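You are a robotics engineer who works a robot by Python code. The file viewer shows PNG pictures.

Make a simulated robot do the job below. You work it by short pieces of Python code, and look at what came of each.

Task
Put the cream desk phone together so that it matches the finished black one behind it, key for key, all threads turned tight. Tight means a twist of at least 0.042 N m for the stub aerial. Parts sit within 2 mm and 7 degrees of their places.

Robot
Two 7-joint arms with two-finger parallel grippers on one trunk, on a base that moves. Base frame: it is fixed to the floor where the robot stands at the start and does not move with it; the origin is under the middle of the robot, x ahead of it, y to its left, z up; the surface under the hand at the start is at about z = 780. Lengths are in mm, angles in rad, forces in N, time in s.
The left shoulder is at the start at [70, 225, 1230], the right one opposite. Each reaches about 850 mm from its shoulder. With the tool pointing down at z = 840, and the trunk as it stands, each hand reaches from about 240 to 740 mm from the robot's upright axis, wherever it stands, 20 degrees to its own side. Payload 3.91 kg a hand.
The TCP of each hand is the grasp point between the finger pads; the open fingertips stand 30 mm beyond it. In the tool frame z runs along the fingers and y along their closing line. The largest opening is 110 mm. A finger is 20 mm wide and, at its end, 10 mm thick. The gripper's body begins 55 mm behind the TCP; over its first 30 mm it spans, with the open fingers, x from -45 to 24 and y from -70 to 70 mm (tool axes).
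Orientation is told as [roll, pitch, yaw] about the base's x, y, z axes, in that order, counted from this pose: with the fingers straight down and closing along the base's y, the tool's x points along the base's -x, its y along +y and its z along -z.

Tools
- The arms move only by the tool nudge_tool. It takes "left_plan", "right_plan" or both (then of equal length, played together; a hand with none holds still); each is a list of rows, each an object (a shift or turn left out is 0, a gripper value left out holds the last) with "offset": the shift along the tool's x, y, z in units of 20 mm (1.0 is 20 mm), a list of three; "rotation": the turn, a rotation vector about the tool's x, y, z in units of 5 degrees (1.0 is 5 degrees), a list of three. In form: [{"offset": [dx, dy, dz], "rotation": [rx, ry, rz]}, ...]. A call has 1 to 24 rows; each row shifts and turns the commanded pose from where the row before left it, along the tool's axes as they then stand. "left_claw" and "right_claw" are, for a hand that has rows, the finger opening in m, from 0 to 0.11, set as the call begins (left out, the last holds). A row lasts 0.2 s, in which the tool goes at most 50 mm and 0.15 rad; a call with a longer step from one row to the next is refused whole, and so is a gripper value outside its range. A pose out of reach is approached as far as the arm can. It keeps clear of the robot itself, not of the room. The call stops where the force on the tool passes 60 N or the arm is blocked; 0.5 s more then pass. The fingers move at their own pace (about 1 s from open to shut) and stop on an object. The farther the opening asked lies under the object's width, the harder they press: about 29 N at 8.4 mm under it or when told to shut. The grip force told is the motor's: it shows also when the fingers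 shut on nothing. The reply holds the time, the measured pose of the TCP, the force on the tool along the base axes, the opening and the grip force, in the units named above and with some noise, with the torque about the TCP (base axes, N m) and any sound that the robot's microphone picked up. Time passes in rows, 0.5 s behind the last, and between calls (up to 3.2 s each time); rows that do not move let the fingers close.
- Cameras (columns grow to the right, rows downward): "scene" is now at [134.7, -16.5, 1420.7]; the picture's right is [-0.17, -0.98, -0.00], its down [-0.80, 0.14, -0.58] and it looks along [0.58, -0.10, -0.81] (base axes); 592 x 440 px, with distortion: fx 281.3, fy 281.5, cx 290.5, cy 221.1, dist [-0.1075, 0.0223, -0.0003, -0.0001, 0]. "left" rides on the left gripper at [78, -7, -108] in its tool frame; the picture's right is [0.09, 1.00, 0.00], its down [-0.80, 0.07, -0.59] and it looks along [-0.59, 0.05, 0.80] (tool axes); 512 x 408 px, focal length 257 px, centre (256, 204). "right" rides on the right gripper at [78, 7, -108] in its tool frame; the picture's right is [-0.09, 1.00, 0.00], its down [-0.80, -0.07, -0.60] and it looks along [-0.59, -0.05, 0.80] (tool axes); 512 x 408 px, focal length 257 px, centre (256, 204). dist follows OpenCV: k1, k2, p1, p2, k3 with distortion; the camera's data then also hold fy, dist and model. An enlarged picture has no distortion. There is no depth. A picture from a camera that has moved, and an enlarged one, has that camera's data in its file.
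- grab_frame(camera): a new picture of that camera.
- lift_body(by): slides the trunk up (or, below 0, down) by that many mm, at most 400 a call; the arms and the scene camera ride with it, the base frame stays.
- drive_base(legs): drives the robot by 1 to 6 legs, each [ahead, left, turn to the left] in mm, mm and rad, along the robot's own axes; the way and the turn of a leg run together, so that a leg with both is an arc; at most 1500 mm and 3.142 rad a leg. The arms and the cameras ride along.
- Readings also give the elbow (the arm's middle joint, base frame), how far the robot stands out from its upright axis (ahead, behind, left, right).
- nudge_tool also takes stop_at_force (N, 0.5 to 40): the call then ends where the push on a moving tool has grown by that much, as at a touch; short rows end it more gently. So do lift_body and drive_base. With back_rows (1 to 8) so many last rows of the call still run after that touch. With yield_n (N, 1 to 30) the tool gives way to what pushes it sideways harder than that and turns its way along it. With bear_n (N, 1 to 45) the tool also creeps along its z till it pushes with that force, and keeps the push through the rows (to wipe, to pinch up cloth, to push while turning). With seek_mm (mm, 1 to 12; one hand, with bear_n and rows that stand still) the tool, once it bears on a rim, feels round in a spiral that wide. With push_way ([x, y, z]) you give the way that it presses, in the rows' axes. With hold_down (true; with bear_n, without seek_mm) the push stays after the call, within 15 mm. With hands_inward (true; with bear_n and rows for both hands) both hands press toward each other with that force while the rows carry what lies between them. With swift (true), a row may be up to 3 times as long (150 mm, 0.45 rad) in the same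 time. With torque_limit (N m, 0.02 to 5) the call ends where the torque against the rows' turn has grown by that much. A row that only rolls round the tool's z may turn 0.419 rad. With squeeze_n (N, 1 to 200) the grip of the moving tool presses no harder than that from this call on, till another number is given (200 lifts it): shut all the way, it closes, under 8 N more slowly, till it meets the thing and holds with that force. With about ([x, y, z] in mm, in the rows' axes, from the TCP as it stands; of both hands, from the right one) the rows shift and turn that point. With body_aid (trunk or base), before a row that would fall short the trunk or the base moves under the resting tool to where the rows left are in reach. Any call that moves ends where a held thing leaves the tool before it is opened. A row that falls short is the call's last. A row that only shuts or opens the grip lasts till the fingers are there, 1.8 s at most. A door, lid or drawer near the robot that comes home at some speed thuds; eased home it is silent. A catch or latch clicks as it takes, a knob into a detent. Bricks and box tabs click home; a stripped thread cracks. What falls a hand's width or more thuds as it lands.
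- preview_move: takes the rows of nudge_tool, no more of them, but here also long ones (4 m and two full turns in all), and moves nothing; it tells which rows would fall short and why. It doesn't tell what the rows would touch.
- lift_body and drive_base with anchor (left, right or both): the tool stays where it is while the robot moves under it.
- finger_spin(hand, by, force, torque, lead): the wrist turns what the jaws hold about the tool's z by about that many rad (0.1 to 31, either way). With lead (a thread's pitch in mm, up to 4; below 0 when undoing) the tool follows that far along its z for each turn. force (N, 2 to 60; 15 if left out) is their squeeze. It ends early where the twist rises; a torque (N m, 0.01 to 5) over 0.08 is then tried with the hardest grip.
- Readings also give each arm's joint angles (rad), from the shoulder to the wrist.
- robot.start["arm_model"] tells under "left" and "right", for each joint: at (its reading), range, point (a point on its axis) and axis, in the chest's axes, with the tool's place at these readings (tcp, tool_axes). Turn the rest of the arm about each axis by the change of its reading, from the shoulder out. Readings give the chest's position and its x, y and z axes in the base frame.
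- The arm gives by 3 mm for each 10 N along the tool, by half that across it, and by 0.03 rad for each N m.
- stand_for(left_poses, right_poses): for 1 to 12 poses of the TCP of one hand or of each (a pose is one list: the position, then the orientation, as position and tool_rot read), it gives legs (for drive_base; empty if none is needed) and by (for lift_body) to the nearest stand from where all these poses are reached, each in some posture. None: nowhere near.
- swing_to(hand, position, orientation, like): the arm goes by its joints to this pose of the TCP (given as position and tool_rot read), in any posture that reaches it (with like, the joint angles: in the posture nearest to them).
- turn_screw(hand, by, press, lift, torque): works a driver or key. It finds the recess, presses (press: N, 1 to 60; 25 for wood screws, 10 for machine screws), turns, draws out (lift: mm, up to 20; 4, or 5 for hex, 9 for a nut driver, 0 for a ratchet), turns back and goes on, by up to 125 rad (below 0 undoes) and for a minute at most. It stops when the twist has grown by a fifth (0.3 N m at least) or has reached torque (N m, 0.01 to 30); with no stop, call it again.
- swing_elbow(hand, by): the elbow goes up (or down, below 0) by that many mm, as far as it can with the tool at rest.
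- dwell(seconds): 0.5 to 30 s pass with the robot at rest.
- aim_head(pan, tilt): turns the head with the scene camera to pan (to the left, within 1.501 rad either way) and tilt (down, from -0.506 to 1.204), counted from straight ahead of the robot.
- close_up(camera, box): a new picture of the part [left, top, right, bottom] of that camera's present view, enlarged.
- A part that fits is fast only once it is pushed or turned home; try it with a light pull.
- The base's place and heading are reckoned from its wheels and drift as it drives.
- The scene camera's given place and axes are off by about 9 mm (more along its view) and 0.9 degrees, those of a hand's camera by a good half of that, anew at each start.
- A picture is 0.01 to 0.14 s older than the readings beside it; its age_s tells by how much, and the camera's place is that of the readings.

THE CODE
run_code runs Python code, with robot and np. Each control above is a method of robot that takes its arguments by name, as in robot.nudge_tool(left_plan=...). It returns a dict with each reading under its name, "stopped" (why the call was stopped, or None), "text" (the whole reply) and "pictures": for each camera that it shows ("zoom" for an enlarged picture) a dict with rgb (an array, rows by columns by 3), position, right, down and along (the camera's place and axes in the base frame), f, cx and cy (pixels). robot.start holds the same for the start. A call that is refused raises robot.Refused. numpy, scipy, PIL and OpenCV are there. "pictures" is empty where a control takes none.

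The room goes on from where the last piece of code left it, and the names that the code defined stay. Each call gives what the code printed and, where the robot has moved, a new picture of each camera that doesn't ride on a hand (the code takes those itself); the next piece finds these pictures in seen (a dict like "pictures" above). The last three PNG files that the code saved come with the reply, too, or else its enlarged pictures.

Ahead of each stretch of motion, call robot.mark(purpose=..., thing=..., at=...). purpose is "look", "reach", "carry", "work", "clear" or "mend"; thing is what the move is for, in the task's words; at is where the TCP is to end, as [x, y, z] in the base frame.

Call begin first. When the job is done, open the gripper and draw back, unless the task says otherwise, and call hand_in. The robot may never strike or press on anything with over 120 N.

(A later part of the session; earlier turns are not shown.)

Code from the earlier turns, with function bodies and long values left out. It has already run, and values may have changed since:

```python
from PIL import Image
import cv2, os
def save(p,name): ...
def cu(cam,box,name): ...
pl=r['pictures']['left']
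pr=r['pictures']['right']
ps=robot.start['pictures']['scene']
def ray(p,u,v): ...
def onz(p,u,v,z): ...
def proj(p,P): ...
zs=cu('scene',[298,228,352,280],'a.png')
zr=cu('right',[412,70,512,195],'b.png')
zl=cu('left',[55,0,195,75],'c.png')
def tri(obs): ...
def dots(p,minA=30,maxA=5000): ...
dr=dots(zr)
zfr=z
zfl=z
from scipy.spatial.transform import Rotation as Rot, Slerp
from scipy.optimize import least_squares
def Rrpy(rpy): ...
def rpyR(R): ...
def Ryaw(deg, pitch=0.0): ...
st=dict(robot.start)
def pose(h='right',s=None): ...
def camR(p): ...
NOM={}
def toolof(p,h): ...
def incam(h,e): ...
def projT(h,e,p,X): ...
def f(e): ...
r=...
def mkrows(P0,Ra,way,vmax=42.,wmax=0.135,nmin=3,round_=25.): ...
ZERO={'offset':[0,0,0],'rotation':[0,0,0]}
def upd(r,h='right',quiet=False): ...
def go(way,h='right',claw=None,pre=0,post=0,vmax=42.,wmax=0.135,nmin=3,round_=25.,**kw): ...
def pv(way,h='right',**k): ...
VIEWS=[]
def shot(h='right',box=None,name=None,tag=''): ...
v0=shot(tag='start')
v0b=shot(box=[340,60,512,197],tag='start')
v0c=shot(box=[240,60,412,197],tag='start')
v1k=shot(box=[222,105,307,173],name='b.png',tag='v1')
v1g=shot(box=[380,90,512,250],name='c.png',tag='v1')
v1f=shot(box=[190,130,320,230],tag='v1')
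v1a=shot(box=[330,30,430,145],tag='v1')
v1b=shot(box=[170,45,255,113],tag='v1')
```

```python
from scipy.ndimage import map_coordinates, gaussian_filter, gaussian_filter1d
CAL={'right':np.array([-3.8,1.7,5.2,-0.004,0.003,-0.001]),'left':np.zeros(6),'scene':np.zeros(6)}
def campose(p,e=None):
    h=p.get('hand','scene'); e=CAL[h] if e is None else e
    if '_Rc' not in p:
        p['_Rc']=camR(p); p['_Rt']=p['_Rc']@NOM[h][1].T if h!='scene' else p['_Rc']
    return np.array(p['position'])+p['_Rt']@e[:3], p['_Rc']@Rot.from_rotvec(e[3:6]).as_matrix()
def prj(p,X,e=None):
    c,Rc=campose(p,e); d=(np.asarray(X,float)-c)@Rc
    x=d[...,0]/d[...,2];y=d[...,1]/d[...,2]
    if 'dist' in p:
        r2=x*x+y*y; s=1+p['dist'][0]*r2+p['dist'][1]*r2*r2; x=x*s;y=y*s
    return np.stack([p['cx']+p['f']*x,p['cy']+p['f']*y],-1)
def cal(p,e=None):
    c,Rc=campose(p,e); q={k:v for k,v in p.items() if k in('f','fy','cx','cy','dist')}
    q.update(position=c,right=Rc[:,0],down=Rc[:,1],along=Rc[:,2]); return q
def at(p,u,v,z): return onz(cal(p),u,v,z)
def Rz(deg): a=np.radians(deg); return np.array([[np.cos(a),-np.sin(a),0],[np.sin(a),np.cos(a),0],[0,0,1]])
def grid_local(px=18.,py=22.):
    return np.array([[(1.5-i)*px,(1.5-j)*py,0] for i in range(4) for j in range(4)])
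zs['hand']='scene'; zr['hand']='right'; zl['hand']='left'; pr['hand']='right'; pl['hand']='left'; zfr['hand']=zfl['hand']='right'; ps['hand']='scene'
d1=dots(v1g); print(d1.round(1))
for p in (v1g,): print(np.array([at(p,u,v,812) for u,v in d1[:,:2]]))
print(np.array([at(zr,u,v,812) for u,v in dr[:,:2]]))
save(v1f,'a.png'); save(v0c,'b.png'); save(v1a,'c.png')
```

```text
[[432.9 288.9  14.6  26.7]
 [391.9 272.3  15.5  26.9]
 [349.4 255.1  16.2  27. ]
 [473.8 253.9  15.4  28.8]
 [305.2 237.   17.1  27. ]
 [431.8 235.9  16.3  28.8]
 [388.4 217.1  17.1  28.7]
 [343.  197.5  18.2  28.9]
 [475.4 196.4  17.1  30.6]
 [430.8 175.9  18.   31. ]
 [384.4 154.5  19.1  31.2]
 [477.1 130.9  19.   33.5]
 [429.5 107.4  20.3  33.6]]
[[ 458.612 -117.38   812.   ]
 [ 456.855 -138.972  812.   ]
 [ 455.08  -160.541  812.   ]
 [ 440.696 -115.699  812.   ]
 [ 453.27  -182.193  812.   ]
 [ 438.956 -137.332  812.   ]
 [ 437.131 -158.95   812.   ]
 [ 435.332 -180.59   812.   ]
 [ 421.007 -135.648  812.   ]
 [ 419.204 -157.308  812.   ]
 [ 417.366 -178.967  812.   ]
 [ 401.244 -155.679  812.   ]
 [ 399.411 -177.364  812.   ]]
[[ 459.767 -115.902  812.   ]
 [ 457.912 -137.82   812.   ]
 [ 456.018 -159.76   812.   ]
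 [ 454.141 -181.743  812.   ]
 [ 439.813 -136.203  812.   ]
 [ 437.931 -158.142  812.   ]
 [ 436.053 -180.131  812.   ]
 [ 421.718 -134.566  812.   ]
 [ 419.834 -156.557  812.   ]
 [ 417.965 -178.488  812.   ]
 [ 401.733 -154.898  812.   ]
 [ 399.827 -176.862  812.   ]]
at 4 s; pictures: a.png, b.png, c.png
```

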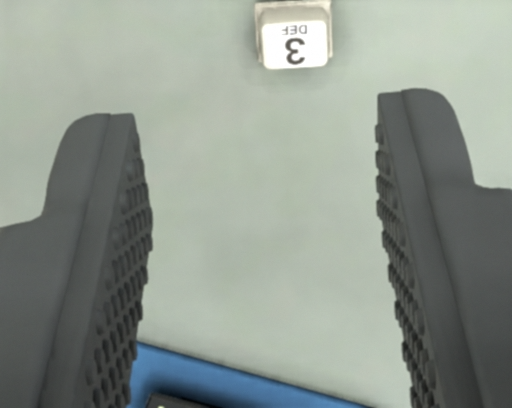

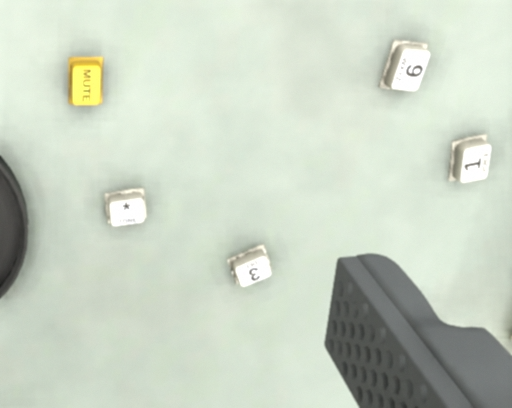

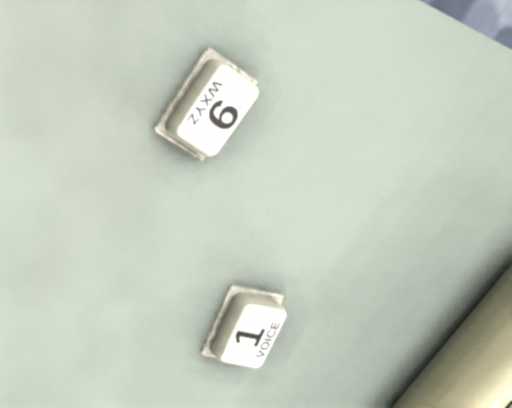

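```python
KD=dict(fx=7.5,fy=9.5,ft=1.2,cx=6.,cy=7.8,H=8.5)
def key_edges(kd,c_local):
    """list of (A,B,weight) in the key's frame, for a camera at c_local"""
    fx,fy,ft,cx,cy,H=[kd[k] for k in('fx','fy','ft','cx','cy','H')]; E=[]
    for s in(1,-1):
        E.append(((s*cx,-(cy-2.5),H),(s*cx,cy-2.5,H),'t')); E.append(((-(cx-2.5),s*cy,H),(cx-2.5,s*cy,H),'t'))
        z=0 if s*c_local[0]>fx else ft; E.append(((s*fx,-(fy-1),z),(s*fx,fy-1,z),'f'))
        z=0 if s*c_local[1]>fy else ft; E.append(((-(fx-1),s*fy,z),(fx-1,s*fy,z),'f'))
    return E
def hitbox(X,c,lo,hi):
    d=c-X; d=np.where(np.abs(d)<1e-9,1e-9,d); t1=(np.array(lo)-X)/d; t2=(np.array(hi)-X)/d
    tn=np.minimum(t1,t2).max(-1); tf=np.maximum(t1,t2).min(-1); return (tf>np.maximum(tn,0))&(tn<1)
def fimg(p):
    if '_f' not in p: p['_f']=gaussian_filter(np.asarray(p['rgb']).astype(np.float32),(0.8,0.8,0))
    return p['_f']
def search(p,U,N,rng,pol=None,ming=2.0):
    im=fimg(p); t=np.arange(-rng-1,rng+1.01,0.5); T=np.stack([-N[:,1],N[:,0]],1)
    prof=0
    for a in(-1.5,0,1.5):
        Q=U[:,None]+t[None,:,None]*N[:,None]+a*T[:,None]
        prof=prof+np.stack([map_coordinates(im[...,k],[Q[...,1],Q[...,0]],order=1,mode='nearest') for k in range(3)],-1)/3
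    g3=np.gradient(prof,0.5,axis=1); g=np.linalg.norm(g3,axis=-1)
    if pol is not None: g=g*((g3.sum(-1)*np.asarray(pol).reshape(-1,1))>=0)
    gw=g*np.exp(-0.5*(t/(rng*1.0))**2); gw[:,:2]=0; gw[:,-2:]=0
    i=gw.argmax(1); ar=np.arange(len(U)); 
    for _ in range(3):
        i=np.clip(i+(g[ar,np.clip(i+1,0,len(t)-1)]>g[ar,i])-(g[ar,np.clip(i-1,0,len(t)-1)]>g[ar,i]).astype(int),1,len(t)-2)
    a,b,c=g[ar,i-1],g[ar,i],g[ar,i+1]; den=a-2*b+c; off=np.where(den<-1e-6,0.5*(a-c)/np.where(den<-1e-6,den,-1),0)
    d=t[i]+0.5*np.clip(off,-1,1); H,W=im.shape[:2]
    ok=(b>ming)&(U[:,0]>3)&(U[:,0]<W-4)&(U[:,1]>3)&(U[:,1]<H-4)
    return U+d[:,None]*N,ok
def kT(k): return np.array(k[:3],float),Rz(k[3])
def key_meas(p,k,kd,rng_mm,e=None,white=True,T=None,mask=None):
    t,R=T or kT(k); c,_=campose(p,e); cl=R.T@(c-t); E=key_edges(kd,cl); out=[]
    sc=p['f']/((t-c)@campose(p,e)[1][:,2])
    for j,(A,B,ty) in enumerate(E):
        s=np.linspace(0,1,7); X=np.array(A)+s[:,None]*(np.array(B)-A)
        vis=np.ones(7,bool) if ty=='t' else ~hitbox(X,cl,(-kd['cx']-.7,-kd['cy']-.7,kd['ft']+.5),(kd['cx']+.7,kd['cy']+.7,kd['H']+.7))
        Xw=X@R.T+t
        if mask is not None: vis&=mask(Xw,c)
        U=prj(p,Xw,e); d=U[-1]-U[0]; n=np.array([-d[1],d[0]])/np.linalg.norm(d)
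        if (U[3]-prj(p,R@np.array([0,0,A[2]])+t,e))@n<0: n=-n
        N=np.tile(n,(7,1)); M,ok=search(p,U,N,max(1.5,rng_mm*sc),pol=(-np.ones(7) if (white or ty=='t') and white is not None else None))
        for i in np.where(ok&vis)[0]: out.append((j,s[i],M[i,0],M[i,1],n[0],n[1]))
    return np.array(out).reshape(-1,6),cl,sc
def key_res(p,m,k,kd,e=None,T=None):
    M,cl,sc=m; t,R=T or kT(k); E=key_edges(kd,cl); A=np.array([x[0] for x in E]);B=np.array([x[1] for x in E]); j=M[:,0].astype(int)
    X=A[j]+M[:,1:2]*(B[j]-A[j]); U=prj(p,X@R.T+t,e); return ((U-M[:,2:4])*M[:,4:6]).sum(1)/sc   # mm
def overlay(p,segs,pts=None,crop=None,scale=1):
    im=np.ascontiguousarray(np.asarray(p['rgb']).astype(np.uint8)).copy(); o=np.zeros(2)
    if crop is not None:
        cu_,cv_,r=crop; Mx=np.array([[scale,0,-(cu_-r)*scale],[0,scale,-(cv_-r)*scale]],float); im=cv2.warpAffine(im,Mx,(int(2*r*scale),int(2*r*scale)),flags=cv2.INTER_CUBIC); o=np.array([cu_-r,cv_-r])
    elif scale!=1: im=cv2.warpAffine(im,np.array([[scale,0,0],[0,scale,0]],float),(int(im.shape[1]*scale),int(im.shape[0]*scale)),flags=cv2.INTER_CUBIC)
    for A,B in segs:
        a,b=((prj(p,np.array([A,B]))-o)*scale*16).round().astype(int); cv2.line(im,tuple(map(int,a)),tuple(map(int,b)),(255,0,0),1,cv2.LINE_AA,4)
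    if pts is not None:
        for q in pts: cv2.circle(im,tuple(map(int,((np.array(q)-o)*scale*16).round())),20,(0,0,255),-1,cv2.LINE_AA,4)
    return im
def key_ov(p,k,m=None,T=None,size=360):
    t,R=T or kT(k); c,Rc=campose(p); E=key_edges(KD,R.T@(c-t)); u=prj(p,t+R@[0,0,4]); r=17*p['f']/((t-c)@Rc[:,2])
    im=overlay(p,[(R@np.array(A)+t,R@np.array(B)+t) for A,B,_ in E],None if m is None else m[0][:,2:4],crop=(u[0],u[1],r),scale=size/2/r)
    return cv2.resize(im,(size,size))
def fit_key(p,k0,white=True,rngs=(2.5,1.5,0.8,0.5),freez=False):
    k=np.array(k0,float)
    for rg in rngs:
        m=key_meas(p,k,KD,rg,white=white)
        f=lambda x: np.concatenate([key_res(p,m,x,KD),[(x[2]-k0[2])*(0.01 if freez else 30)]])
        s=least_squares(f,k,loss='soft_l1',f_scale=0.15); k=s.x
    return k,m,float(np.median(np.abs(s.fun)))
def sheet(ims,name,n=4):
    ims=list(ims)
    while len(ims)>n and len(ims)%n: ims.append(np.zeros_like(ims[0]))
    Image.fromarray(np.vstack([np.hstack(ims[i:i+n]) for i in range(0,len(ims),n)])).save(name)
ZT=780.
items=[('3',v1k,(258,206),23),('9',v1a,(220,111),72),('1',v1a,(254,335),-95),('3',v0c,(253,271),23),('9',v0c,(409,68),72),('1',v0c,(475,162),-95),('*',v0c,(127,212),-175)]
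ims=[];K0={}
for n,p,uv,yaw in items:
    X=at(p,*uv,ZT+KD['H']); k,m,r_=fit_key(p,[X[0],X[1],ZT,yaw]); print(n,k,r_); ims.append(key_ov(p,k,m)); K0[(n,id(p))]=k
sheet(ims,'a.png')
```

```text
3 [ 467.687 -343.63   780.      21.004] 0.09187263312829659
9 [ 381.079 -284.655  780.      79.56 ] 0.12075058876587373
1 [ 423.334 -247.85   780.     -83.041] 0.10044734264966663
3 [ 468.483 -344.641  780.      21.801] 0.237198445287215
9 [ 381.995 -285.333  780.      79.823] 0.17596531471086752
1 [ 424.37  -248.429  780.     -82.616] 0.24444120241610728
* [ 432.945 -405.567  780.    -177.056] 0.20107212916509612
at 4 s; pictures: a.png
```

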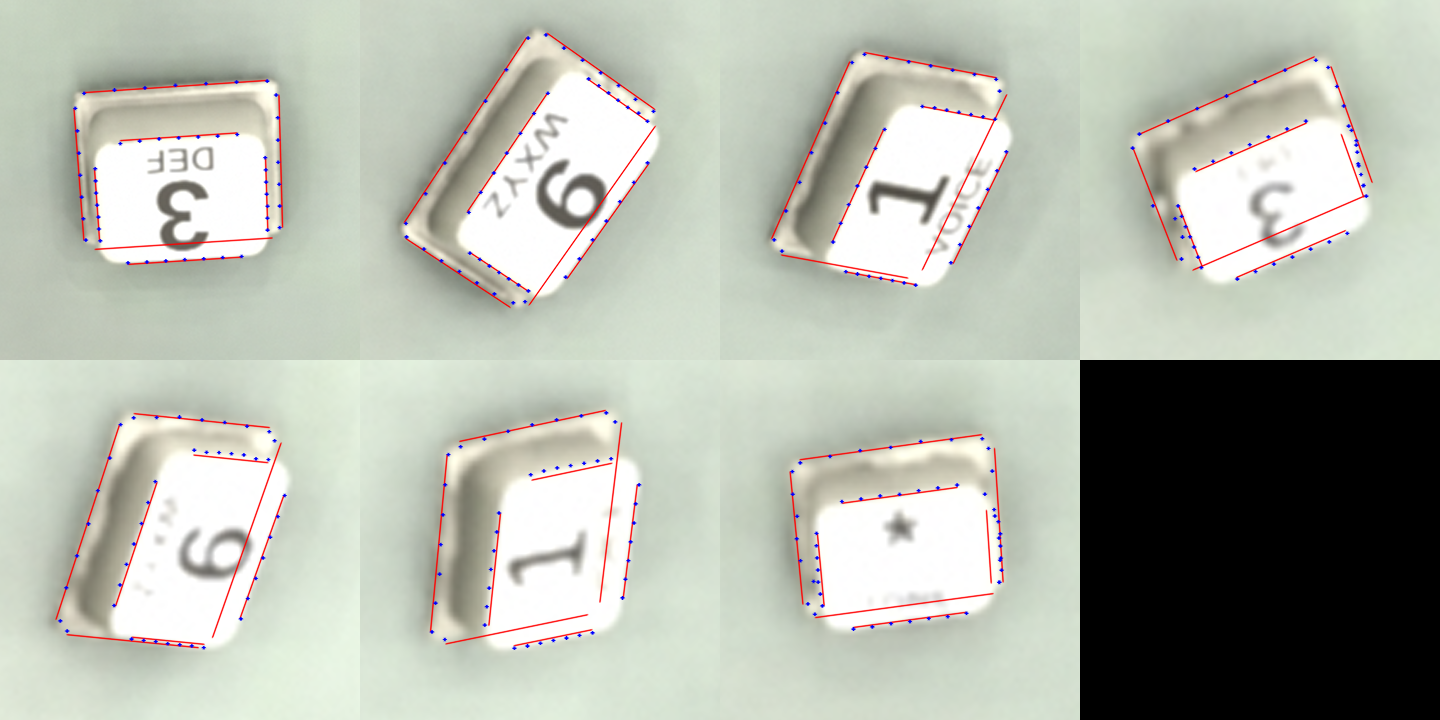

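```python
GR=np.array([428.,-148.,812.,4.7]); PIT=[18.,22.]
def grid_pts(g=None,pit=None):
    g=GR if g is None else g; pit=pit or PIT
    return grid_local(*pit)@Rz(g[3]).T+g[:3]
def dot_obs(p,g=None,tol=0.4):
    c,Rc=campose(p); G=grid_pts(g); sc=p['f']/((G.mean(0)-c)@Rc[:,2]); d=dots(p,minA=8*sc*sc,maxA=120*sc*sc)
    if len(d)==0: return np.zeros((0,3))
    U=prj(p,G); D=np.linalg.norm(d[:,None,:2]-U[None],axis=2); i=D.argmin(1); ok=D.min(1)<tol*18*sc
    return np.c_[i[ok],d[ok,:2]]
FOBS=[(zfr,110.3,1,10,(134,94)),(zfr,110.3,1,-10,(108,261)),(zfl,110.3,-1,10,(282,96)),(zfl,110.3,-1,-10,(336,253)),(v1k,34.1,1,10,(384,282)),(v1k,34.1,-1,10,(12,312))]
DOBS=[(zr,0),(v1g,1)]
KOBS=[(n,p,0 if p is v0c else 1) for n,p,_,_ in items if n!='*']
KP={n:K0[(n,id(p))].copy() for n,p,_,_ in items[:3]}
def BA(DOBS,KOBS,nv,verbose=True,fix_pit=False):
    global GR,ZT,PIT
    names=sorted({n for n,_,_ in KOBS}); dk=['fx','fy','cx','cy','H']
    D=[(p,v,dot_obs(p)) for p,v in DOBS]
    K=[(n,p,v,fit_key(p,KP[n],rngs=(2,1,0.5))[1]) for n,p,v in KOBS]
    x0=np.concatenate([CAL['right'],GR,PIT,[ZT],[KD[k] for k in dk],[0.7,10.],np.concatenate([KP[n][[0,1,3]] for n in names]),np.zeros(6*nv)])
    def f(x):
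        e=x[:6];g=x[6:10];pit=list(x[10:12]);zt=x[12];kd=dict(KD,**dict(zip(dk,x[13:18])));po,hw=x[18:20]
        kp={n:[x[20+3*i],x[21+3*i],zt,x[22+3*i]] for i,n in enumerate(names)}; dv=x[20+3*len(names):].reshape(nv,6)
        def ev(v): # pose error of the hand, about the TCP
            w=dv[v,3:]; return np.concatenate([e[:3]+dv[v,:3]+np.cross(w,NOM['right'][0]),e[3:]+NOM['right'][1].T@w])
        o=[e[:3]/3.5,e[3:]/0.006,(dv[:,:3]/0.3).ravel(),(dv[:,3:]/0.001).ravel(),[(po-0.7)/0.3,(hw-10)/0.4],(np.array(pit)-[18,22])/(0.01 if fix_pit else 1)]
        for p,w,s,sx,uv in FOBS: o.append((projT('right',e,p,(sx/10*hw,s*(w/2+po),30))-uv)/(2 if sx>0 else 4))
        G=grid_pts(g,pit)
        for p,v,d in D: o.append((prj(p,G[d[:,0].astype(int)],ev(v))-d[:,1:]).ravel()/0.4)
        for n,p,v,m in K: o.append(key_res(p,m,kp[n],kd,ev(v))/0.3)
        return np.concatenate(o)
    s=least_squares(f,x0,loss='soft_l1',x_scale='jac'); x=s.x; sd=np.sqrt(np.diag(np.linalg.pinv(s.jac.T@s.jac)))
    CAL['right']=x[:6].copy(); GR=x[6:10].copy(); PIT=list(x[10:12]); ZT=x[12]; KD.update(dict(zip(dk,x[13:18])))
    for i,n in enumerate(names): KP[n]=np.array([x[20+3*i],x[21+3*i],ZT,x[22+3*i]])
    print('e',x[:3],x[3:6]*1000,'sd',sd[:3],sd[3:6]*1000); print('grid',GR,PIT,sd[6:12]); print('ZT',ZT,sd[12],{k:round(float(v),2) for k,v in KD.items()},x[18:20]); print(KP); print('dv',(x[20+3*len(names):].reshape(nv,6)*[1,1,1,1e3,1e3,1e3]).round(2)); print('rms',np.sqrt(np.mean(s.fun**2)))
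BA(DOBS,KOBS,2)
```

```text
e [-2.092  1.321  3.129] [-6.955  6.168 -2.136] sd [0.508 0.519 0.625] [2.574 3.096 2.071]
grid [ 429.24  -141.864  810.047   -4.744] [np.float64(18.45804880236662), np.float64(22.368232167529857)] [0.881 1.33  1.498 0.172 0.087 0.127]
ZT 781.1235453604424 1.4285810892616722 {'fx': 7.19, 'fy': 9.32, 'ft': 1.2, 'cx': 6.07, 'cy': 7.99, 'H': 8.87} [0.879 9.785]
{'3': array([ 467.376, -343.604,  781.124,   21.25 ]), '9': array([ 380.336, -284.655,  781.124,   80.085]), '1': array([ 422.733, -247.448,  781.124,  -82.575])}
dv [[ 0.29  0.11  0.12  0.72  1.08 -1.31]
 [-0.18 -0.21 -0.12 -0.6  -1.49  0.61]]
rms 0.6309765423811542
at 4 s; pictures: none, as the robot has not moved
```

```python
print(len(dot_obs(zr)),len(dot_obs(v1g)))
BA(DOBS,KOBS,2)
BA(DOBS,KOBS,2,fix_pit=True)
```

```text
12 13
e [-1.799  1.427  3.225] [-8.903  5.735 -2.522] sd [0.489 0.557 0.625] [2.369 3.324 2.128]
grid [ 429.21  -142.642  810.643   -4.676] [np.float64(18.415809814929368), np.float64(22.291438952987516)] [0.912 1.481 1.455 0.164 0.088 0.136]
ZT 782.2152305022856 1.4607422857504613 {'fx': 7.3, 'fy': 9.3, 'ft': 1.2, 'cx': 6.05, 'cy': 8.01, 'H': 8.58} [0.89  9.804]
{'3': array([ 467.316, -343.821,  782.215,   21.41 ]), '9': array([ 380.422, -285.138,  782.215,   80.542]), '1': array([ 422.722, -248.032,  782.215,  -82.573])}
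dv [[ 0.34  0.19  0.1   1.03  1.06 -1.28]
 [-0.17 -0.36 -0.1  -0.74 -1.5   0.5 ]]
rms 0.7419120933281864
e [-1.545  0.691  3.219] [-9.962 10.193 -0.674] sd [0.486 0.517 0.65 ] [2.213 3.151 1.958]
grid [ 427.319 -147.066  817.209   -4.75 ] [np.float64(18.005736149923386), np.float64(21.998435783475873)] [0.849 0.586 2.065 0.167 0.012 0.01 ]
ZT 788.1299392269885 2.1287713802767727 {'fx': 7.06, 'fy': 9.12, 'ft': 1.2, 'cx': 5.95, 'cy': 7.89, 'H': 8.58} [0.905 9.814]
{'3': array([ 464.862, -344.162,  788.13 ,   21.302]), '9': array([ 379.621, -286.608,  788.13 ,   80.503]), '1': array([ 421.202, -250.047,  788.13 ,  -82.445])}
dv [[-0.05  0.58  1.29  1.36  0.55 -0.27]
 [ 0.17 -0.35 -1.13 -2.22 -0.73  0.08]]
rms 0.8289516467707808
at 4 s; pictures: none, as the robot has not moved
```

```python
go([([467.3,-343.8,838],Ryaw(21.4))])
def boxat(p,X,half_mm,minw=86):
    """box of the plain picture round a world point"""
    q=dict(p); q.update(f=257.,cx=256.,cy=204.); c,Rc=campose(q); u=prj(q,X); w=max(minw,2*half_mm*257/((np.array(X)-c)@Rc[:,2])); hh=w*408/512
    l=np.clip(u[0]-w/2,0,512-w); t=np.clip(u[1]-hh/2,0,408-hh); return [l,t,l+w,t+hh]
v2=shot(name='a.png',tag='v2')
v2k=shot(box=boxat(v2,KP['3'][:3]+[0,0,4],25),name='b.png',tag='v2')
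v2g=shot(box=[400,90,512,240],tag='v2',name='c.png')
v2a=shot(box=boxat(v2,KP['1'][:3]+[0,0,4],25),tag='v2')
print(fit_key(v2k,KP['3'])[::2])
```

```text
t 5.2 right [467.5, -344.1, 837.5] [-0.06  0.23 21.54] w 34.1 grip 0.0 F [-0.7, -0.7, -0.1] q [-1.13  2.37  0.43  1.7  -0.73  0.21  2.03] STOP: None
    ["right joints allow a turn about the tool's z of: [0.873, -5.061]"]
(array([ 462.071, -345.488,  788.13 ,   20.587]), 0.17379663431661382)
at 5 s; pictures: scene, a.png, b.png, c.png
```

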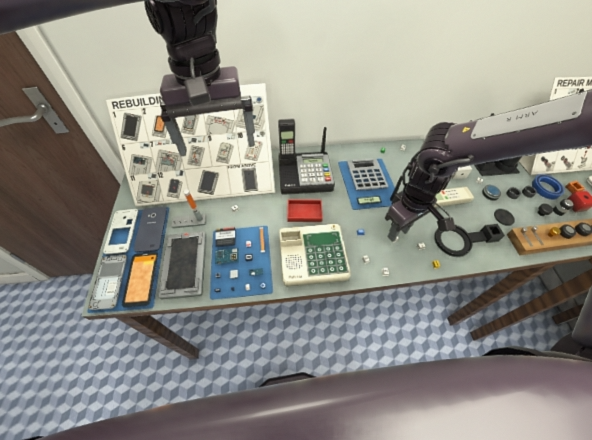

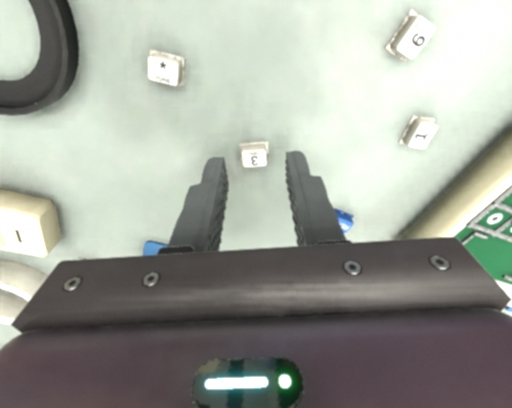

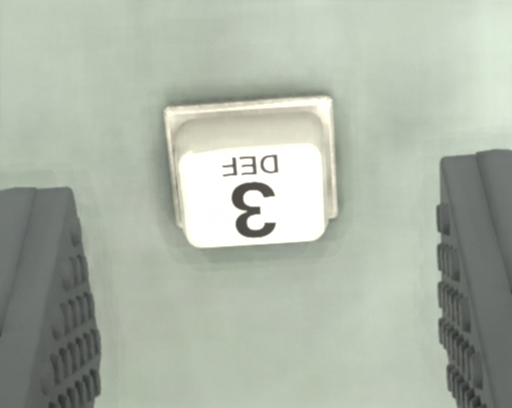

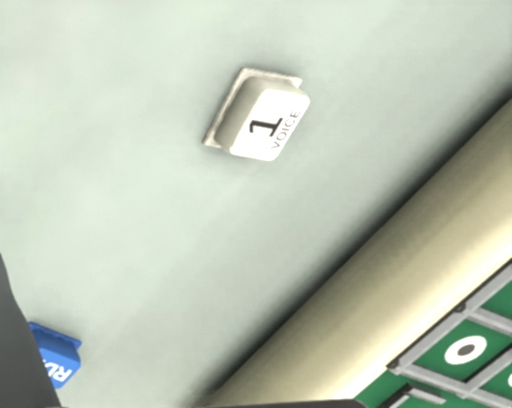

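```python
v2b=shot(box=[360,0,460,80],tag='v2'); v2c=shot(box=[125,35,211,103],tag='v2')
ZT=782.2; GR=np.array([429.2,-142.6,810.6,-4.7]); PIT=[18.4,22.3]; CAL['right']=np.array([-1.8,1.4,3.2,-.0089,.0057,-.0025])
KP={'3':np.array([467.3,-343.8,ZT,21.4]),'9':np.array([380.4,-285.1,ZT,80.5]),'1':np.array([422.7,-248,ZT,-82.6]),'*':np.array([432,-405,ZT,-177.])}
KOBS+= [('3',v2k,2),('1',v2a,2),('9',v2b,2),('*',v2c,2),('*',v1b,1),('*',v0c,0)]
DOBS+=[(v2g,2)]
FOBS+=[(v2k,34.1,1,10,(441,156)),(v2k,34.1,-1,10,(72,186))]
BA(DOBS,KOBS,3); BA(DOBS,KOBS,3)
ims=[]
for n,p,v in KOBS:
    k,m,r_=fit_key(p,KP[n],rngs=(1,0.5)); print(n,v,k-KP[n],round(r_,3)); ims.append(key_ov(p,k,m,size=300))
sheet(ims,'a.png')
```

```text
e [-1.337  1.674  3.477] [-12.583   4.366  -3.108] sd [0.46  0.385 0.585] [2.288 2.361 2.115]
grid [ 429.682 -141.042  808.232   -4.519] [np.float64(18.566966059246838), np.float64(22.400251907513233)] [0.766 1.051 1.309 0.165 0.077 0.106]
ZT 780.1424683083327 1.2222821172145901 {'fx': 7.27, 'fy': 9.28, 'ft': 1.2, 'cx': 6.02, 'cy': 7.96, 'H': 8.76} [0.883 9.838]
{'3': array([ 468.243, -343.553,  780.142,   21.547]), '9': array([ 380.626, -284.698,  780.142,   80.218]), '1': array([ 423.172, -247.494,  780.142,  -82.715]), '*': array([ 432.79 , -405.087,  780.142, -175.769])}
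dv [[  0.68   0.16  -0.03   1.01   2.88  -2.84]
 [ -0.32  -0.07   0.53   0.44  -0.07  -0.52]
 [  0.02  -0.21  -0.35  -1.73 -12.12  14.48]]
rms 1.3583167202449598
e [-1.836  1.92   3.227] [-9.095  2.621 -3.632] sd [0.475 0.35  0.598] [2.365 2.158 2.126]
grid [ 429.112 -141.87   808.249   -4.64 ] [np.float64(18.5090109163388), np.float64(22.314046202251376)] [0.797 1.163 1.63  0.161 0.086 0.112]
ZT 779.5625476300934 1.6770077459912243 {'fx': 7.26, 'fy': 9.33, 'ft': 1.2, 'cx': 6.01, 'cy': 7.94, 'H': 8.93} [0.887 9.825]
{'3': array([ 467.452, -343.953,  779.563,   21.356]), '9': array([ 380.144, -284.875,  779.563,   80.275]), '1': array([ 422.634, -247.681,  779.563,  -82.629]), '*': array([ 432.159, -405.595,  779.563, -175.828])}
dv [[ 0.51  0.15 -0.    0.65  3.47 -2.33]
 [ 0.11 -0.19  0.7  -0.86 -0.14 -0.37]
 [-1.03 -0.06 -0.64  0.44 -2.51  1.81]]
rms 1.5251966912632435
3 1 [ 0.456  0.245  0.    -0.179] 0.082
9 1 [ 0.137  0.377 -0.    -0.2  ] 0.063
1 1 [ 0.212  0.523 -0.    -0.115] 0.042
3 0 [ 1.794 -0.188  0.     0.16 ] 0.227
9 0 [ 1.766 -0.051  0.     0.004] 0.165
1 0 [1.918 0.022 0.    0.52 ] 0.178
3 2 [-1.261 -0.426 -0.    -1.304] 0.102
1 2 [ 0.139 -0.669 -0.    -0.239] 0.05
9 2 [-1.063 -0.467 -0.    -1.098] 0.189
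* 2 [-0.198 -0.264 -0.    -1.659] 0.134
* 1 [ 0.048 -0.01  -0.    -0.476] 0.076
* 0 [ 1.437 -0.073  0.     0.207] 0.207
at 5 s; pictures: a.png
```

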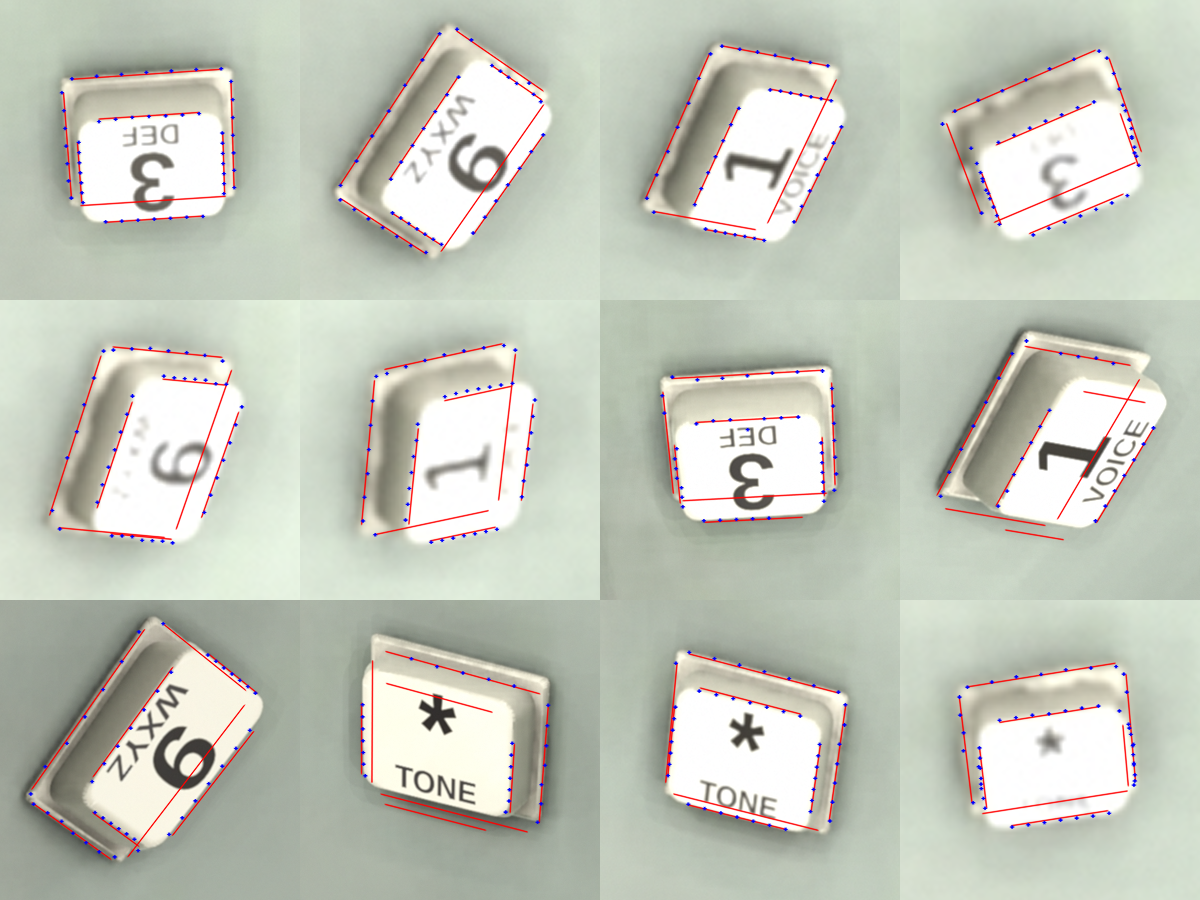

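```python
for p in (v1k,v1a,v2k,v2a,v2b,v2c): print(p['position'],p['along'],p['right'],p['age_s'],p['f'])
def coarse_key(p,k0,span=4.,yaws=(-6,-3,0,3,6),step=0.4,white=True):
    im=fimg(p); im=gaussian_filter(im,(1.2,1.2,0)); gy,gx=np.gradient(im,axis=(0,1)); best=(-1,None)
    c,_=campose(p); xs=np.arange(-span,span+.01,step); DX,DY=np.meshgrid(xs,xs); D=np.stack([DX.ravel(),DY.ravel(),0*DX.ravel()],1)
    gxs=gx.sum(2);gys=gy.sum(2)
    for dy in yaws:
        k=np.array(k0,float)+[0,0,0,dy]; t,R=kT(k); cl=R.T@(c-t); sc=0
        for A,B,ty in key_edges(KD,cl):
            X=np.array(A)+np.linspace(0,1,6)[:,None]*(np.array(B)-A)
            if ty=='f': X=X[~hitbox(X,cl,(-KD['cx']-.5,-KD['cy']-.5,KD['ft']+.5),(KD['cx']+.5,KD['cy']+.5,KD['H']+.5))]
            if len(X)==0: continue
            ab=prj(p,np.array([A,B])@R.T+t); d=ab[1]-ab[0]; n=np.array([-d[1],d[0]])/np.linalg.norm(d)
            if (ab.mean(0)-prj(p,R@np.array([0,0,A[2]])+t))@n<0: n=-n
            U=prj(p,(X@R.T+t)[None]+D[:,None]); co=[U[...,1],U[...,0]]
            if white: g=np.maximum(0,-(map_coordinates(gxs,co,order=1)*n[0]+map_coordinates(gys,co,order=1)*n[1]))
            else: g=np.sqrt(sum((map_coordinates(gx[...,q],co,order=1)*n[0]+map_coordinates(gy[...,q],co,order=1)*n[1])**2 for q in range(3)))
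            sc=sc+np.sqrt(np.minimum(np.median(g,axis=1),40))*len(X)
        i=sc.argmax()
        if sc[i]>best[0]: best=(sc[i],k+np.r_[D[i],0])
    return best[1]
_fit0=fit_key
def fit_key(p,k0,white=True,rngs=None,freez=False,span=4.,yaws=(-3,0,3)):
    return _fit0(p,coarse_key(p,k0,span,yaws,white=white),white=white if white else None,rngs=(0.7,0.5,0.4),freez=freez)
for _ in range(2): BA(DOBS,KOBS,3)
ims=[]
for n,p,v in KOBS:
    k,m,r_=fit_key(p,KP[n]); print(n,v,k-KP[n],round(r_,3)); ims.append(key_ov(p,k,m,size=300))
sheet(ims,'a.png')
```

```text
[ 374.4 -382.8 1025.9] [ 0.57   0.171 -0.804] [-0.291  0.957 -0.003] 0.035 1542.1
[ 374.4 -382.8 1025.9] [ 0.57   0.171 -0.804] [-0.291  0.957 -0.003] 0.035 911.8
[ 390.7 -367.8  944.9] [ 0.567  0.167 -0.806] [-0.283  0.959 -0.001] 0.039 1530.1
[ 390.7 -367.8  944.9] [ 0.567  0.167 -0.806] [-0.283  0.959 -0.001] 0.039 1530.1
[ 390.7 -367.8  944.9] [ 0.567  0.167 -0.806] [-0.283  0.959 -0.001] 0.039 1310.7
[ 390.7 -367.8  944.9] [ 0.567  0.167 -0.806] [-0.283  0.959 -0.001] 0.039 1530.1
e [-2.024  1.584  3.185] [-7.821  4.493 -2.763] sd [0.455 0.34  0.578] [2.222 2.093 1.987]
grid [ 429.26  -141.754  808.833   -4.727] [np.float64(18.48964183161474), np.float64(22.35215936867761)] [0.777 1.162 1.577 0.152 0.086 0.109]
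ZT 780.0525573728244 1.635710187533055 {'fx': 7.4, 'fy': 9.33, 'ft': 1.2, 'cx': 6.01, 'cy': 7.93, 'H': 8.74} [0.875 9.805]
{'3': array([ 467.573, -343.785,  780.053,   21.207]), '9': array([ 380.253, -284.666,  780.053,   80.13 ]), '1': array([ 422.726, -247.43 ,  780.053,  -82.667]), '*': array([ 432.026, -405.433,  780.053, -176.35 ])}
dv [[ 0.71  0.06  0.04  0.94  1.8  -1.27]
 [ 0.06 -0.21  0.39 -0.45 -0.87  0.57]
 [-1.5   0.02 -0.84 -0.08 -0.34 -0.03]]
rms 0.7965153133467873
e [-2.04   1.553  3.189] [-7.74   4.656 -2.629] sd [0.455 0.337 0.576] [2.231 2.073 1.969]
grid [ 429.282 -141.662  808.821   -4.73 ] [np.float64(18.494146984028603), np.float64(22.361132104112887)] [0.772 1.149 1.55  0.152 0.085 0.108]
ZT 780.0304176441574 1.6060048495004748 {'fx': 7.39, 'fy': 9.34, 'ft': 1.2, 'cx': 6.0, 'cy': 7.94, 'H': 8.75} [0.872 9.801]
{'3': array([ 467.585, -343.767,  780.03 ,   21.182]), '9': array([ 380.256, -284.616,  780.03 ,   80.146]), '1': array([ 422.741, -247.376,  780.03 ,  -82.685]), '*': array([ 432.025, -405.403,  780.03 , -176.379])}
dv [[ 0.69  0.04  0.05  0.9   1.88 -1.29]
 [ 0.06 -0.2   0.37 -0.44 -0.89  0.59]
 [-1.5   0.03 -0.85 -0.09 -0.35 -0.02]]
rms 0.779240885937119
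3 1 [ 0.049  0.191 -0.    -0.045] 0.075
9 1 [-0.132  0.249 -0.    -0.15 ] 0.061
1 1 [-0.116  0.331 -0.    -0.163] 0.047
3 0 [1.355 0.07  0.    0.464] 0.243
9 0 [1.374 0.21  0.    0.042] 0.186
1 0 [1.492 0.248 0.    0.643] 0.213
3 2 [-1.793 -0.709 -0.    -0.159] 0.054
1 2 [-1.553 -1.228 -0.    -0.499] 0.074
9 2 [-1.362 -0.989 -0.     0.145] 0.121
* 2 [-1.619 -0.367 -0.    -0.366] 0.129
* 1 [-0.004  0.014 -0.    -0.001] 0.077
* 0 [1.269 0.174 0.    0.429] 0.171
at 5 s; pictures: a.png
```

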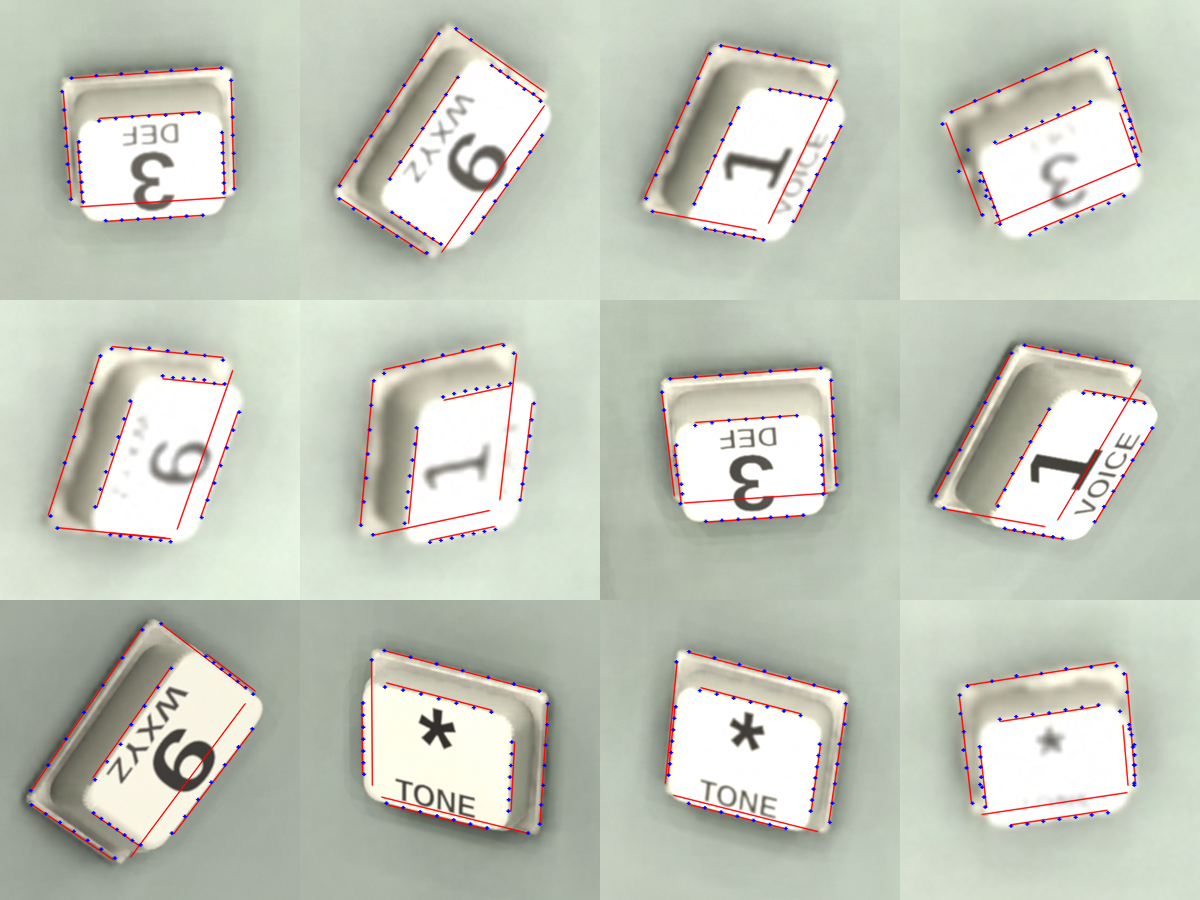

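```python
for p in (v0c,v1k,v2k):
    P,R=toolof(p,'right'); print(P,np.degrees(rpyR(R)))
print(st['chest position'],st['chest axes'],st['robot x, y, heading'])
import inspect
def BA(DOBS,KOBS,nv,sp=0.8,sr=0.003,se=0.01,fix_pit=None,show=True):
    global GR,ZT,PIT,DV
    names=sorted({n for n,_,_ in KOBS}); dk=['fx','fy','cx','cy','H']
    D=[(p,v,dot_obs(p)) for p,v in DOBS]
    K=[(n,p,v,fit_key(p,KP[n])[1]) for n,p,v in KOBS]
    x0=np.concatenate([CAL['right'],GR,PIT,[ZT],[KD[k] for k in dk],[0.7,10.],np.concatenate([KP[n][[0,1,3]] for n in names]),np.zeros(6*nv)])
    def f(x):
        e=x[:6];g=x[6:10];pit=list(x[10:12]);zt=x[12];kd=dict(KD,**dict(zip(dk,x[13:18])));po,hw=x[18:20]
        kp={n:[x[20+3*i],x[21+3*i],zt,x[22+3*i]] for i,n in enumerate(names)}; dv=x[20+3*len(names):].reshape(nv,6)
        def ev(v):
            w=dv[v,3:]; return np.concatenate([e[:3]+dv[v,:3]+np.cross(w,NOM['right'][0]),e[3:]+NOM['right'][1].T@w])
        o=[e[:3]/3.5,e[3:]/se,(dv[:,:3]/sp).ravel(),(dv[:,3:]/sr).ravel(),[(po-0.7)/0.3,(hw-10)/0.4],(np.array(pit)-(fix_pit or [18.5,22.5]))/(0.01 if fix_pit else 1)]
        for p,w,s,sx,uv in FOBS: o.append((projT('right',e,p,(sx/10*hw,s*(w/2+po),30))-uv)/(2 if sx>0 else 4))
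        G=grid_pts(g,pit)
        for p,v,d in D: o.append((prj(p,G[d[:,0].astype(int)],ev(v))-d[:,1:]).ravel()/0.25)
        for n,p,v,m in K: o.append(key_res(p,m,kp[n],kd,ev(v))/(0.6 if v==0 else 0.3))
        return np.concatenate(o)
    s=least_squares(f,x0,x_scale='jac'); x=s.x; sd=np.sqrt(np.diag(np.linalg.pinv(s.jac.T@s.jac)))
    CAL['right']=x[:6].copy(); GR=x[6:10].copy(); PIT=list(x[10:12]); ZT=x[12]; KD.update(dict(zip(dk,x[13:18]))); DV=x[20+3*len(names):].reshape(nv,6)
    for i,n in enumerate(names): KP[n]=np.array([x[20+3*i],x[21+3*i],ZT,x[22+3*i]])
    print('e',x[:3],x[3:6]*1000,'sd',sd[:3],sd[3:6]*1000); print('grid',GR,np.array(PIT),sd[6:12]); print('ZT',ZT,sd[12],{k:round(float(v),2) for k,v in KD.items()},x[18:20]); print('dv',(DV*[1,1,1,1e3,1e3,1e3]).round(2)); print('rms',np.sqrt(np.mean(s.fun**2)))
    print('fingers',s.fun[6+6*nv+4:][:2*len(FOBS)])
BA(DOBS,KOBS,3)
BA(DOBS,KOBS,3,sp=0.2,sr=0.004,se=0.02)
```

```text
[ 371.776 -438.393 1032.107] [0.282 0.065 0.062]
[ 448.277 -358.149  917.24 ] [-0.033 -0.014 22.115]
[ 464.21  -343.702  835.868] [ 0.124  0.252 21.617]
[5.3, -3.1, 1231.3] [[1.0, -0.0001, -0.0043], [0.0001, 1.0, 0.0014], [0.0043, -0.0014, 1.0]] [0.5, 1.0, -0.003]
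e [-1.823  1.512  3.341] [-9.499  4.944 -1.905] sd [0.433 0.454 0.544] [2.156 2.818 1.93 ]
grid [ 429.111 -142.28   809.326   -4.719] [18.458 22.342] [0.936 1.505 1.401 0.166 0.099 0.141]
ZT 780.3710709006864 1.4761608749175548 {'fx': 7.39, 'fy': 9.34, 'ft': 1.2, 'cx': 5.94, 'cy': 7.87, 'H': 8.72} [0.864 9.795]
dv [[ 0.98 -0.01  0.27  1.38  2.24 -1.48]
 [ 0.39 -0.33  0.66 -0.81 -1.67  0.25]
 [-1.29 -0.01 -0.93  0.6  -1.34 -0.04]]
rms 0.4464963071557172
fingers [ 0.104 -0.077  0.106  0.462  0.212 -0.154  0.245 -0.148  0.113 -0.26   0.201 -0.56  -0.334  0.656 -0.3    0.241]
e [-2.134  1.322  3.209] [-7.28   6.161 -3.344] sd [0.47  0.435 0.551] [2.605 2.671 1.947]
grid [ 427.865 -142.683  808.982   -4.528] [18.441 22.263] [0.736 0.657 0.816 0.175 0.043 0.067]
ZT 779.5647356093772 0.7635006459609944 {'fx': 7.38, 'fy': 9.36, 'ft': 1.2, 'cx': 5.94, 'cy': 7.89, 'H': 8.84} [0.858 9.781]
dv [[ 0.23 -0.06 -0.03  3.43  4.23 -3.33]
 [ 0.53 -0.09  0.55  1.33 -0.51 -1.67]
 [-0.76  0.07 -0.53  0.52 -3.8  -2.33]]
rms 0.5351752361923588
fingers [ 0.126  0.355  0.07   0.645  0.135 -0.588  0.092 -0.322  0.216 -0.132  0.309 -0.728 -0.233  0.783 -0.192  0.075]
at 5 s; pictures: none, as the robot has not moved
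```

```python
r=upd(robot.dwell(seconds=0.5))
v3k=shot(box=boxat(v2,KP['3'][:3]+[0,0,4],25),tag='v3'); P,R=toolof(v3k,'right'); print(P,np.degrees(rpyR(R)),v3k['age_s'])
print(fit_key(v3k,KP['3'])[::2],fit_key(v2k,KP['3'])[::2],KP['3'])
print(st['chest position'],st['chest axes'])
```

```text
t 5.7 right [467.6, -344.1, 837.4] [-0.06  0.23 21.54] w 34.1 grip 0.1 F [-0.2, 0.3, -0.4] q [-1.13  2.37  0.43  1.7  -0.73  0.21  2.03] STOP: None
[ 464.309 -343.679  835.773] [ 0.129  0.248 21.625] 0.018
(array([ 466.189, -344.324,  779.565,   21.095]), 0.06960567223439529) (array([ 465.972, -344.375,  779.565,   21.242]), 0.038655185901431986) [ 467.122 -343.913  779.565   21.377]
[5.6, -3.1, 1231.2] [[1.0, 0.0, -0.0046], [0.0, 1.0, 0.0013], [0.0046, -0.0013, 1.0]]
at 6 s; pictures: scene, 077_zoom.png
```

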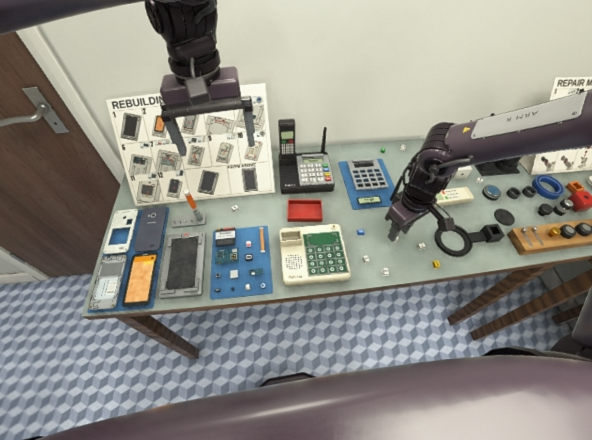

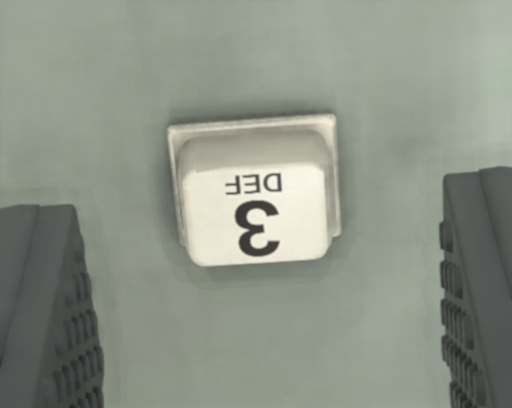

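```python
def settool(ps_,P,rpy):
    for p in ps_: p['TP']=np.array(P,float); p['TR']=Rrpy(rpy)
settool([pr,zr,zfr,zfl],[371.8,-438.8,1032.1],[0.004,0,0.001]); settool([v0,v0b,v0c],[371.8,-438.4,1032.1],[0.004,0,0.001])
settool([pl,zl],[541.8,52.5,1119.9],[0,-0.001,0])
settool([p for p in VIEWS if p['tag']=='v1'],[449.6,-359.2,917.3],np.radians([-0.17,-0.11,21.94]))
settool([p for p in VIEWS if p['tag'] in('v2','v3')],[467.5,-344.1,837.5],np.radians([-0.06,0.23,21.54]))
def campose(p,e=None):
    h=p.get('hand','scene'); e=CAL[h] if e is None else e
    if h=='scene':
        if '_Rc' not in p: p['_Rc']=camR(p)
        return np.array(p['position'])+p['_Rc']@e[:3], p['_Rc']@Rot.from_rotvec(e[3:6]).as_matrix()
    return p['TP']+p['TR']@(NOM[h][0]+e[:3]), p['TR']@NOM[h][1]@Rot.from_rotvec(e[3:6]).as_matrix()
def shot(h='right',box=None,name=None,tag=''):
    if box is None: p=robot.grab_frame(camera=h)['pictures'][h]
    else: p=robot.close_up(camera=h,box=[float(b) for b in box])['pictures']['zoom']
    p=dict(p); p['hand']=h; p['tag']=tag; p['width']=st.get(h+'_width'); p['t']=st['t']; VIEWS.append(p)
    if h!='scene': p['TP'],p['TR']=pose(h)
    if name: save(p,name)
    return p
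BA(DOBS,KOBS,3); BA(DOBS,KOBS,3,sp=0.3,sr=0.001)
for n,p,v in KOBS:
    k,m,r_=fit_key(p,KP[n]); print(n,v,k-KP[n],round(r_,3))
print(KP)
```

```text
e [-1.858  1.377  3.357] [-9.309  5.615 -0.822] sd [0.433 0.452 0.543] [2.153 2.807 1.927]
grid [ 431.574 -142.178  809.377   -4.845] [18.504 22.396] [0.94  1.508 1.405 0.166 0.099 0.141]
ZT 781.1875568289045 1.4728706837473744 {'fx': 7.37, 'fy': 9.32, 'ft': 1.2, 'cx': 5.92, 'cy': 7.85, 'H': 8.75} [0.857 9.788]
dv [[-0.09 -0.23 -0.01  2.    0.75  1.06]
 [-0.16 -0.11  0.06 -2.06 -0.61 -1.15]
 [ 0.16  0.35 -0.05  0.   -0.97  0.57]]
rms 0.45498108620148675
fingers [ 0.053 -0.344  0.11   0.309  0.14   0.113  0.227 -0.033  0.093 -0.348  0.223 -0.472 -0.354  0.568 -0.278  0.329]
e [-1.873  1.698  3.455] [-9.747  3.576 -0.79 ] sd [0.36  0.292 0.523] [1.283 1.788 1.789]
grid [ 431.976 -142.194  808.875   -4.881] [18.514 22.371] [0.586 0.673 0.804 0.127 0.045 0.07 ]
ZT 780.9464241153414 0.8028226732376269 {'fx': 7.38, 'fy': 9.32, 'ft': 1.2, 'cx': 5.92, 'cy': 7.86, 'H': 8.75} [0.844 9.776]
dv [[ 0.01 -0.14  0.07  1.25  0.44  0.74]
 [-0.13 -0.04 -0.08 -1.19 -0.56 -1.01]
 [ 0.07  0.17  0.01 -0.05  0.01  0.44]]
rms 0.46646732664040874
fingers [ 0.226 -0.476  0.243  0.237  0.218  0.213  0.3   -0.055 -0.014 -0.382  0.181 -0.435 -0.46   0.535 -0.319  0.366]
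3 1 [-0.141 -0.221  0.    -0.123] 0.039
9 1 [-0.094 -0.172 -0.    -0.261] 0.057
1 1 [-0.082 -0.177 -0.    -0.105] 0.05
3 0 [0.169 0.377 0.    0.645] 0.302
9 0 [0.047 0.406 0.    0.239] 0.222
1 0 [0.152 0.562 0.    0.945] 0.251
3 2 [ 0.106 -0.101  0.     0.083] 0.053
1 2 [ 0.091 -0.207  0.    -0.363] 0.042
9 2 [ 0.118 -0.185 -0.     0.13 ] 0.089
* 2 [ 0.156 -0.186 -0.    -0.356] 0.084
* 1 [-0.213 -0.175 -0.    -0.017] 0.042
* 0 [0.178 0.498 0.    0.702] 0.228
{'3': array([ 469.429, -344.741,  780.946,   21.011]), '9': array([ 382.486, -285.524,  780.946,   79.972]), '1': array([ 424.975, -248.554,  780.946,  -82.857]), '*': array([ 433.688, -406.18 ,  780.946, -176.644])}
at 6 s; pictures: none, as the robot has not moved
```

```python
k=KP['3']; tgt=np.array([k[0],k[1],ZT+9-3.8+30])
go([(tgt,Ryaw(k[3]))],claw=26,nmin=4)
g0=shot(box=[215,130,301,198],name='a.png',tag='g0')
print(tgt-pose()[0])
```

```text
t 7.0 right [468.2, -346.1, 815.0] [ 0.06  0.   20.97] w 26.0 grip 0.0 F [0.6, 0.4, -0.1] q [-1.14  2.47  0.31  1.68 -0.56  0.24  2.12] STOP: None
    ["right joints allow a turn about the tool's z of: [0.873, -5.061]"]
[1.229 1.359 1.146]
at 7 s; pictures: scene, a.png
```

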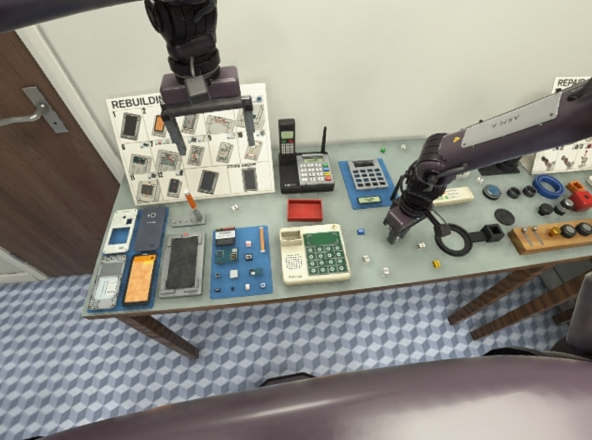

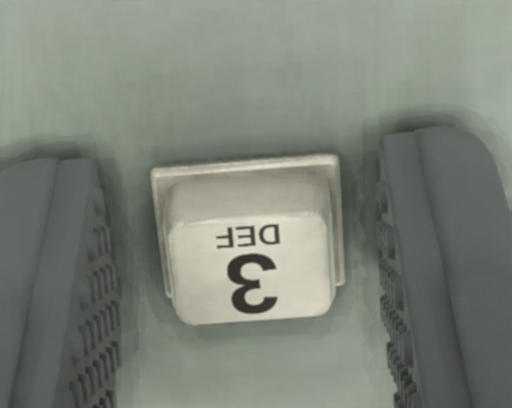

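```python
print(fit_key(g0,KP['3'])[::2])
def step(dP,h='right',dR=None):
    P,R=pose(h); return {'offset':(R.T@np.array(dP,float)/20).tolist(),'rotation':[0,0,0] if dR is None else (np.degrees(Rot.from_matrix(R.T@dR).as_rotvec())/5).tolist()}
r=upd(robot.nudge_tool(right_plan=[step(tgt-pose()[0]),ZERO,ZERO,ZERO,ZERO],right_claw=0.0,squeeze_n=12))
g1=shot(box=[215,130,301,198],name='a.png',tag='g1')
print(tgt-pose()[0]); k,m,r_=fit_key(g1,KP['3']); print(k,r_); sheet([key_ov(g1,k,m,size=500)],'b.png')
```

```text
(array([ 469.186, -345.326,  780.947,   21.253]), 0.07875592571944688)
t 8.1 right [470.9, -344.2, 816.9] [ 0.23  0.   20.91] w 16.3 grip 10.1 F [0.3, 0.4, -0.3] q [-1.14  2.47  0.31  1.67 -0.56  0.25  2.12] STOP: None
    ["right joints allow a turn about the tool's z of: [0.873, -5.061]"]
[-1.471 -0.541 -0.754]
[ 470.569 -344.287  780.947   21.678] 0.18691557546597745
at 8 s; pictures: scene, a.png, b.png
```

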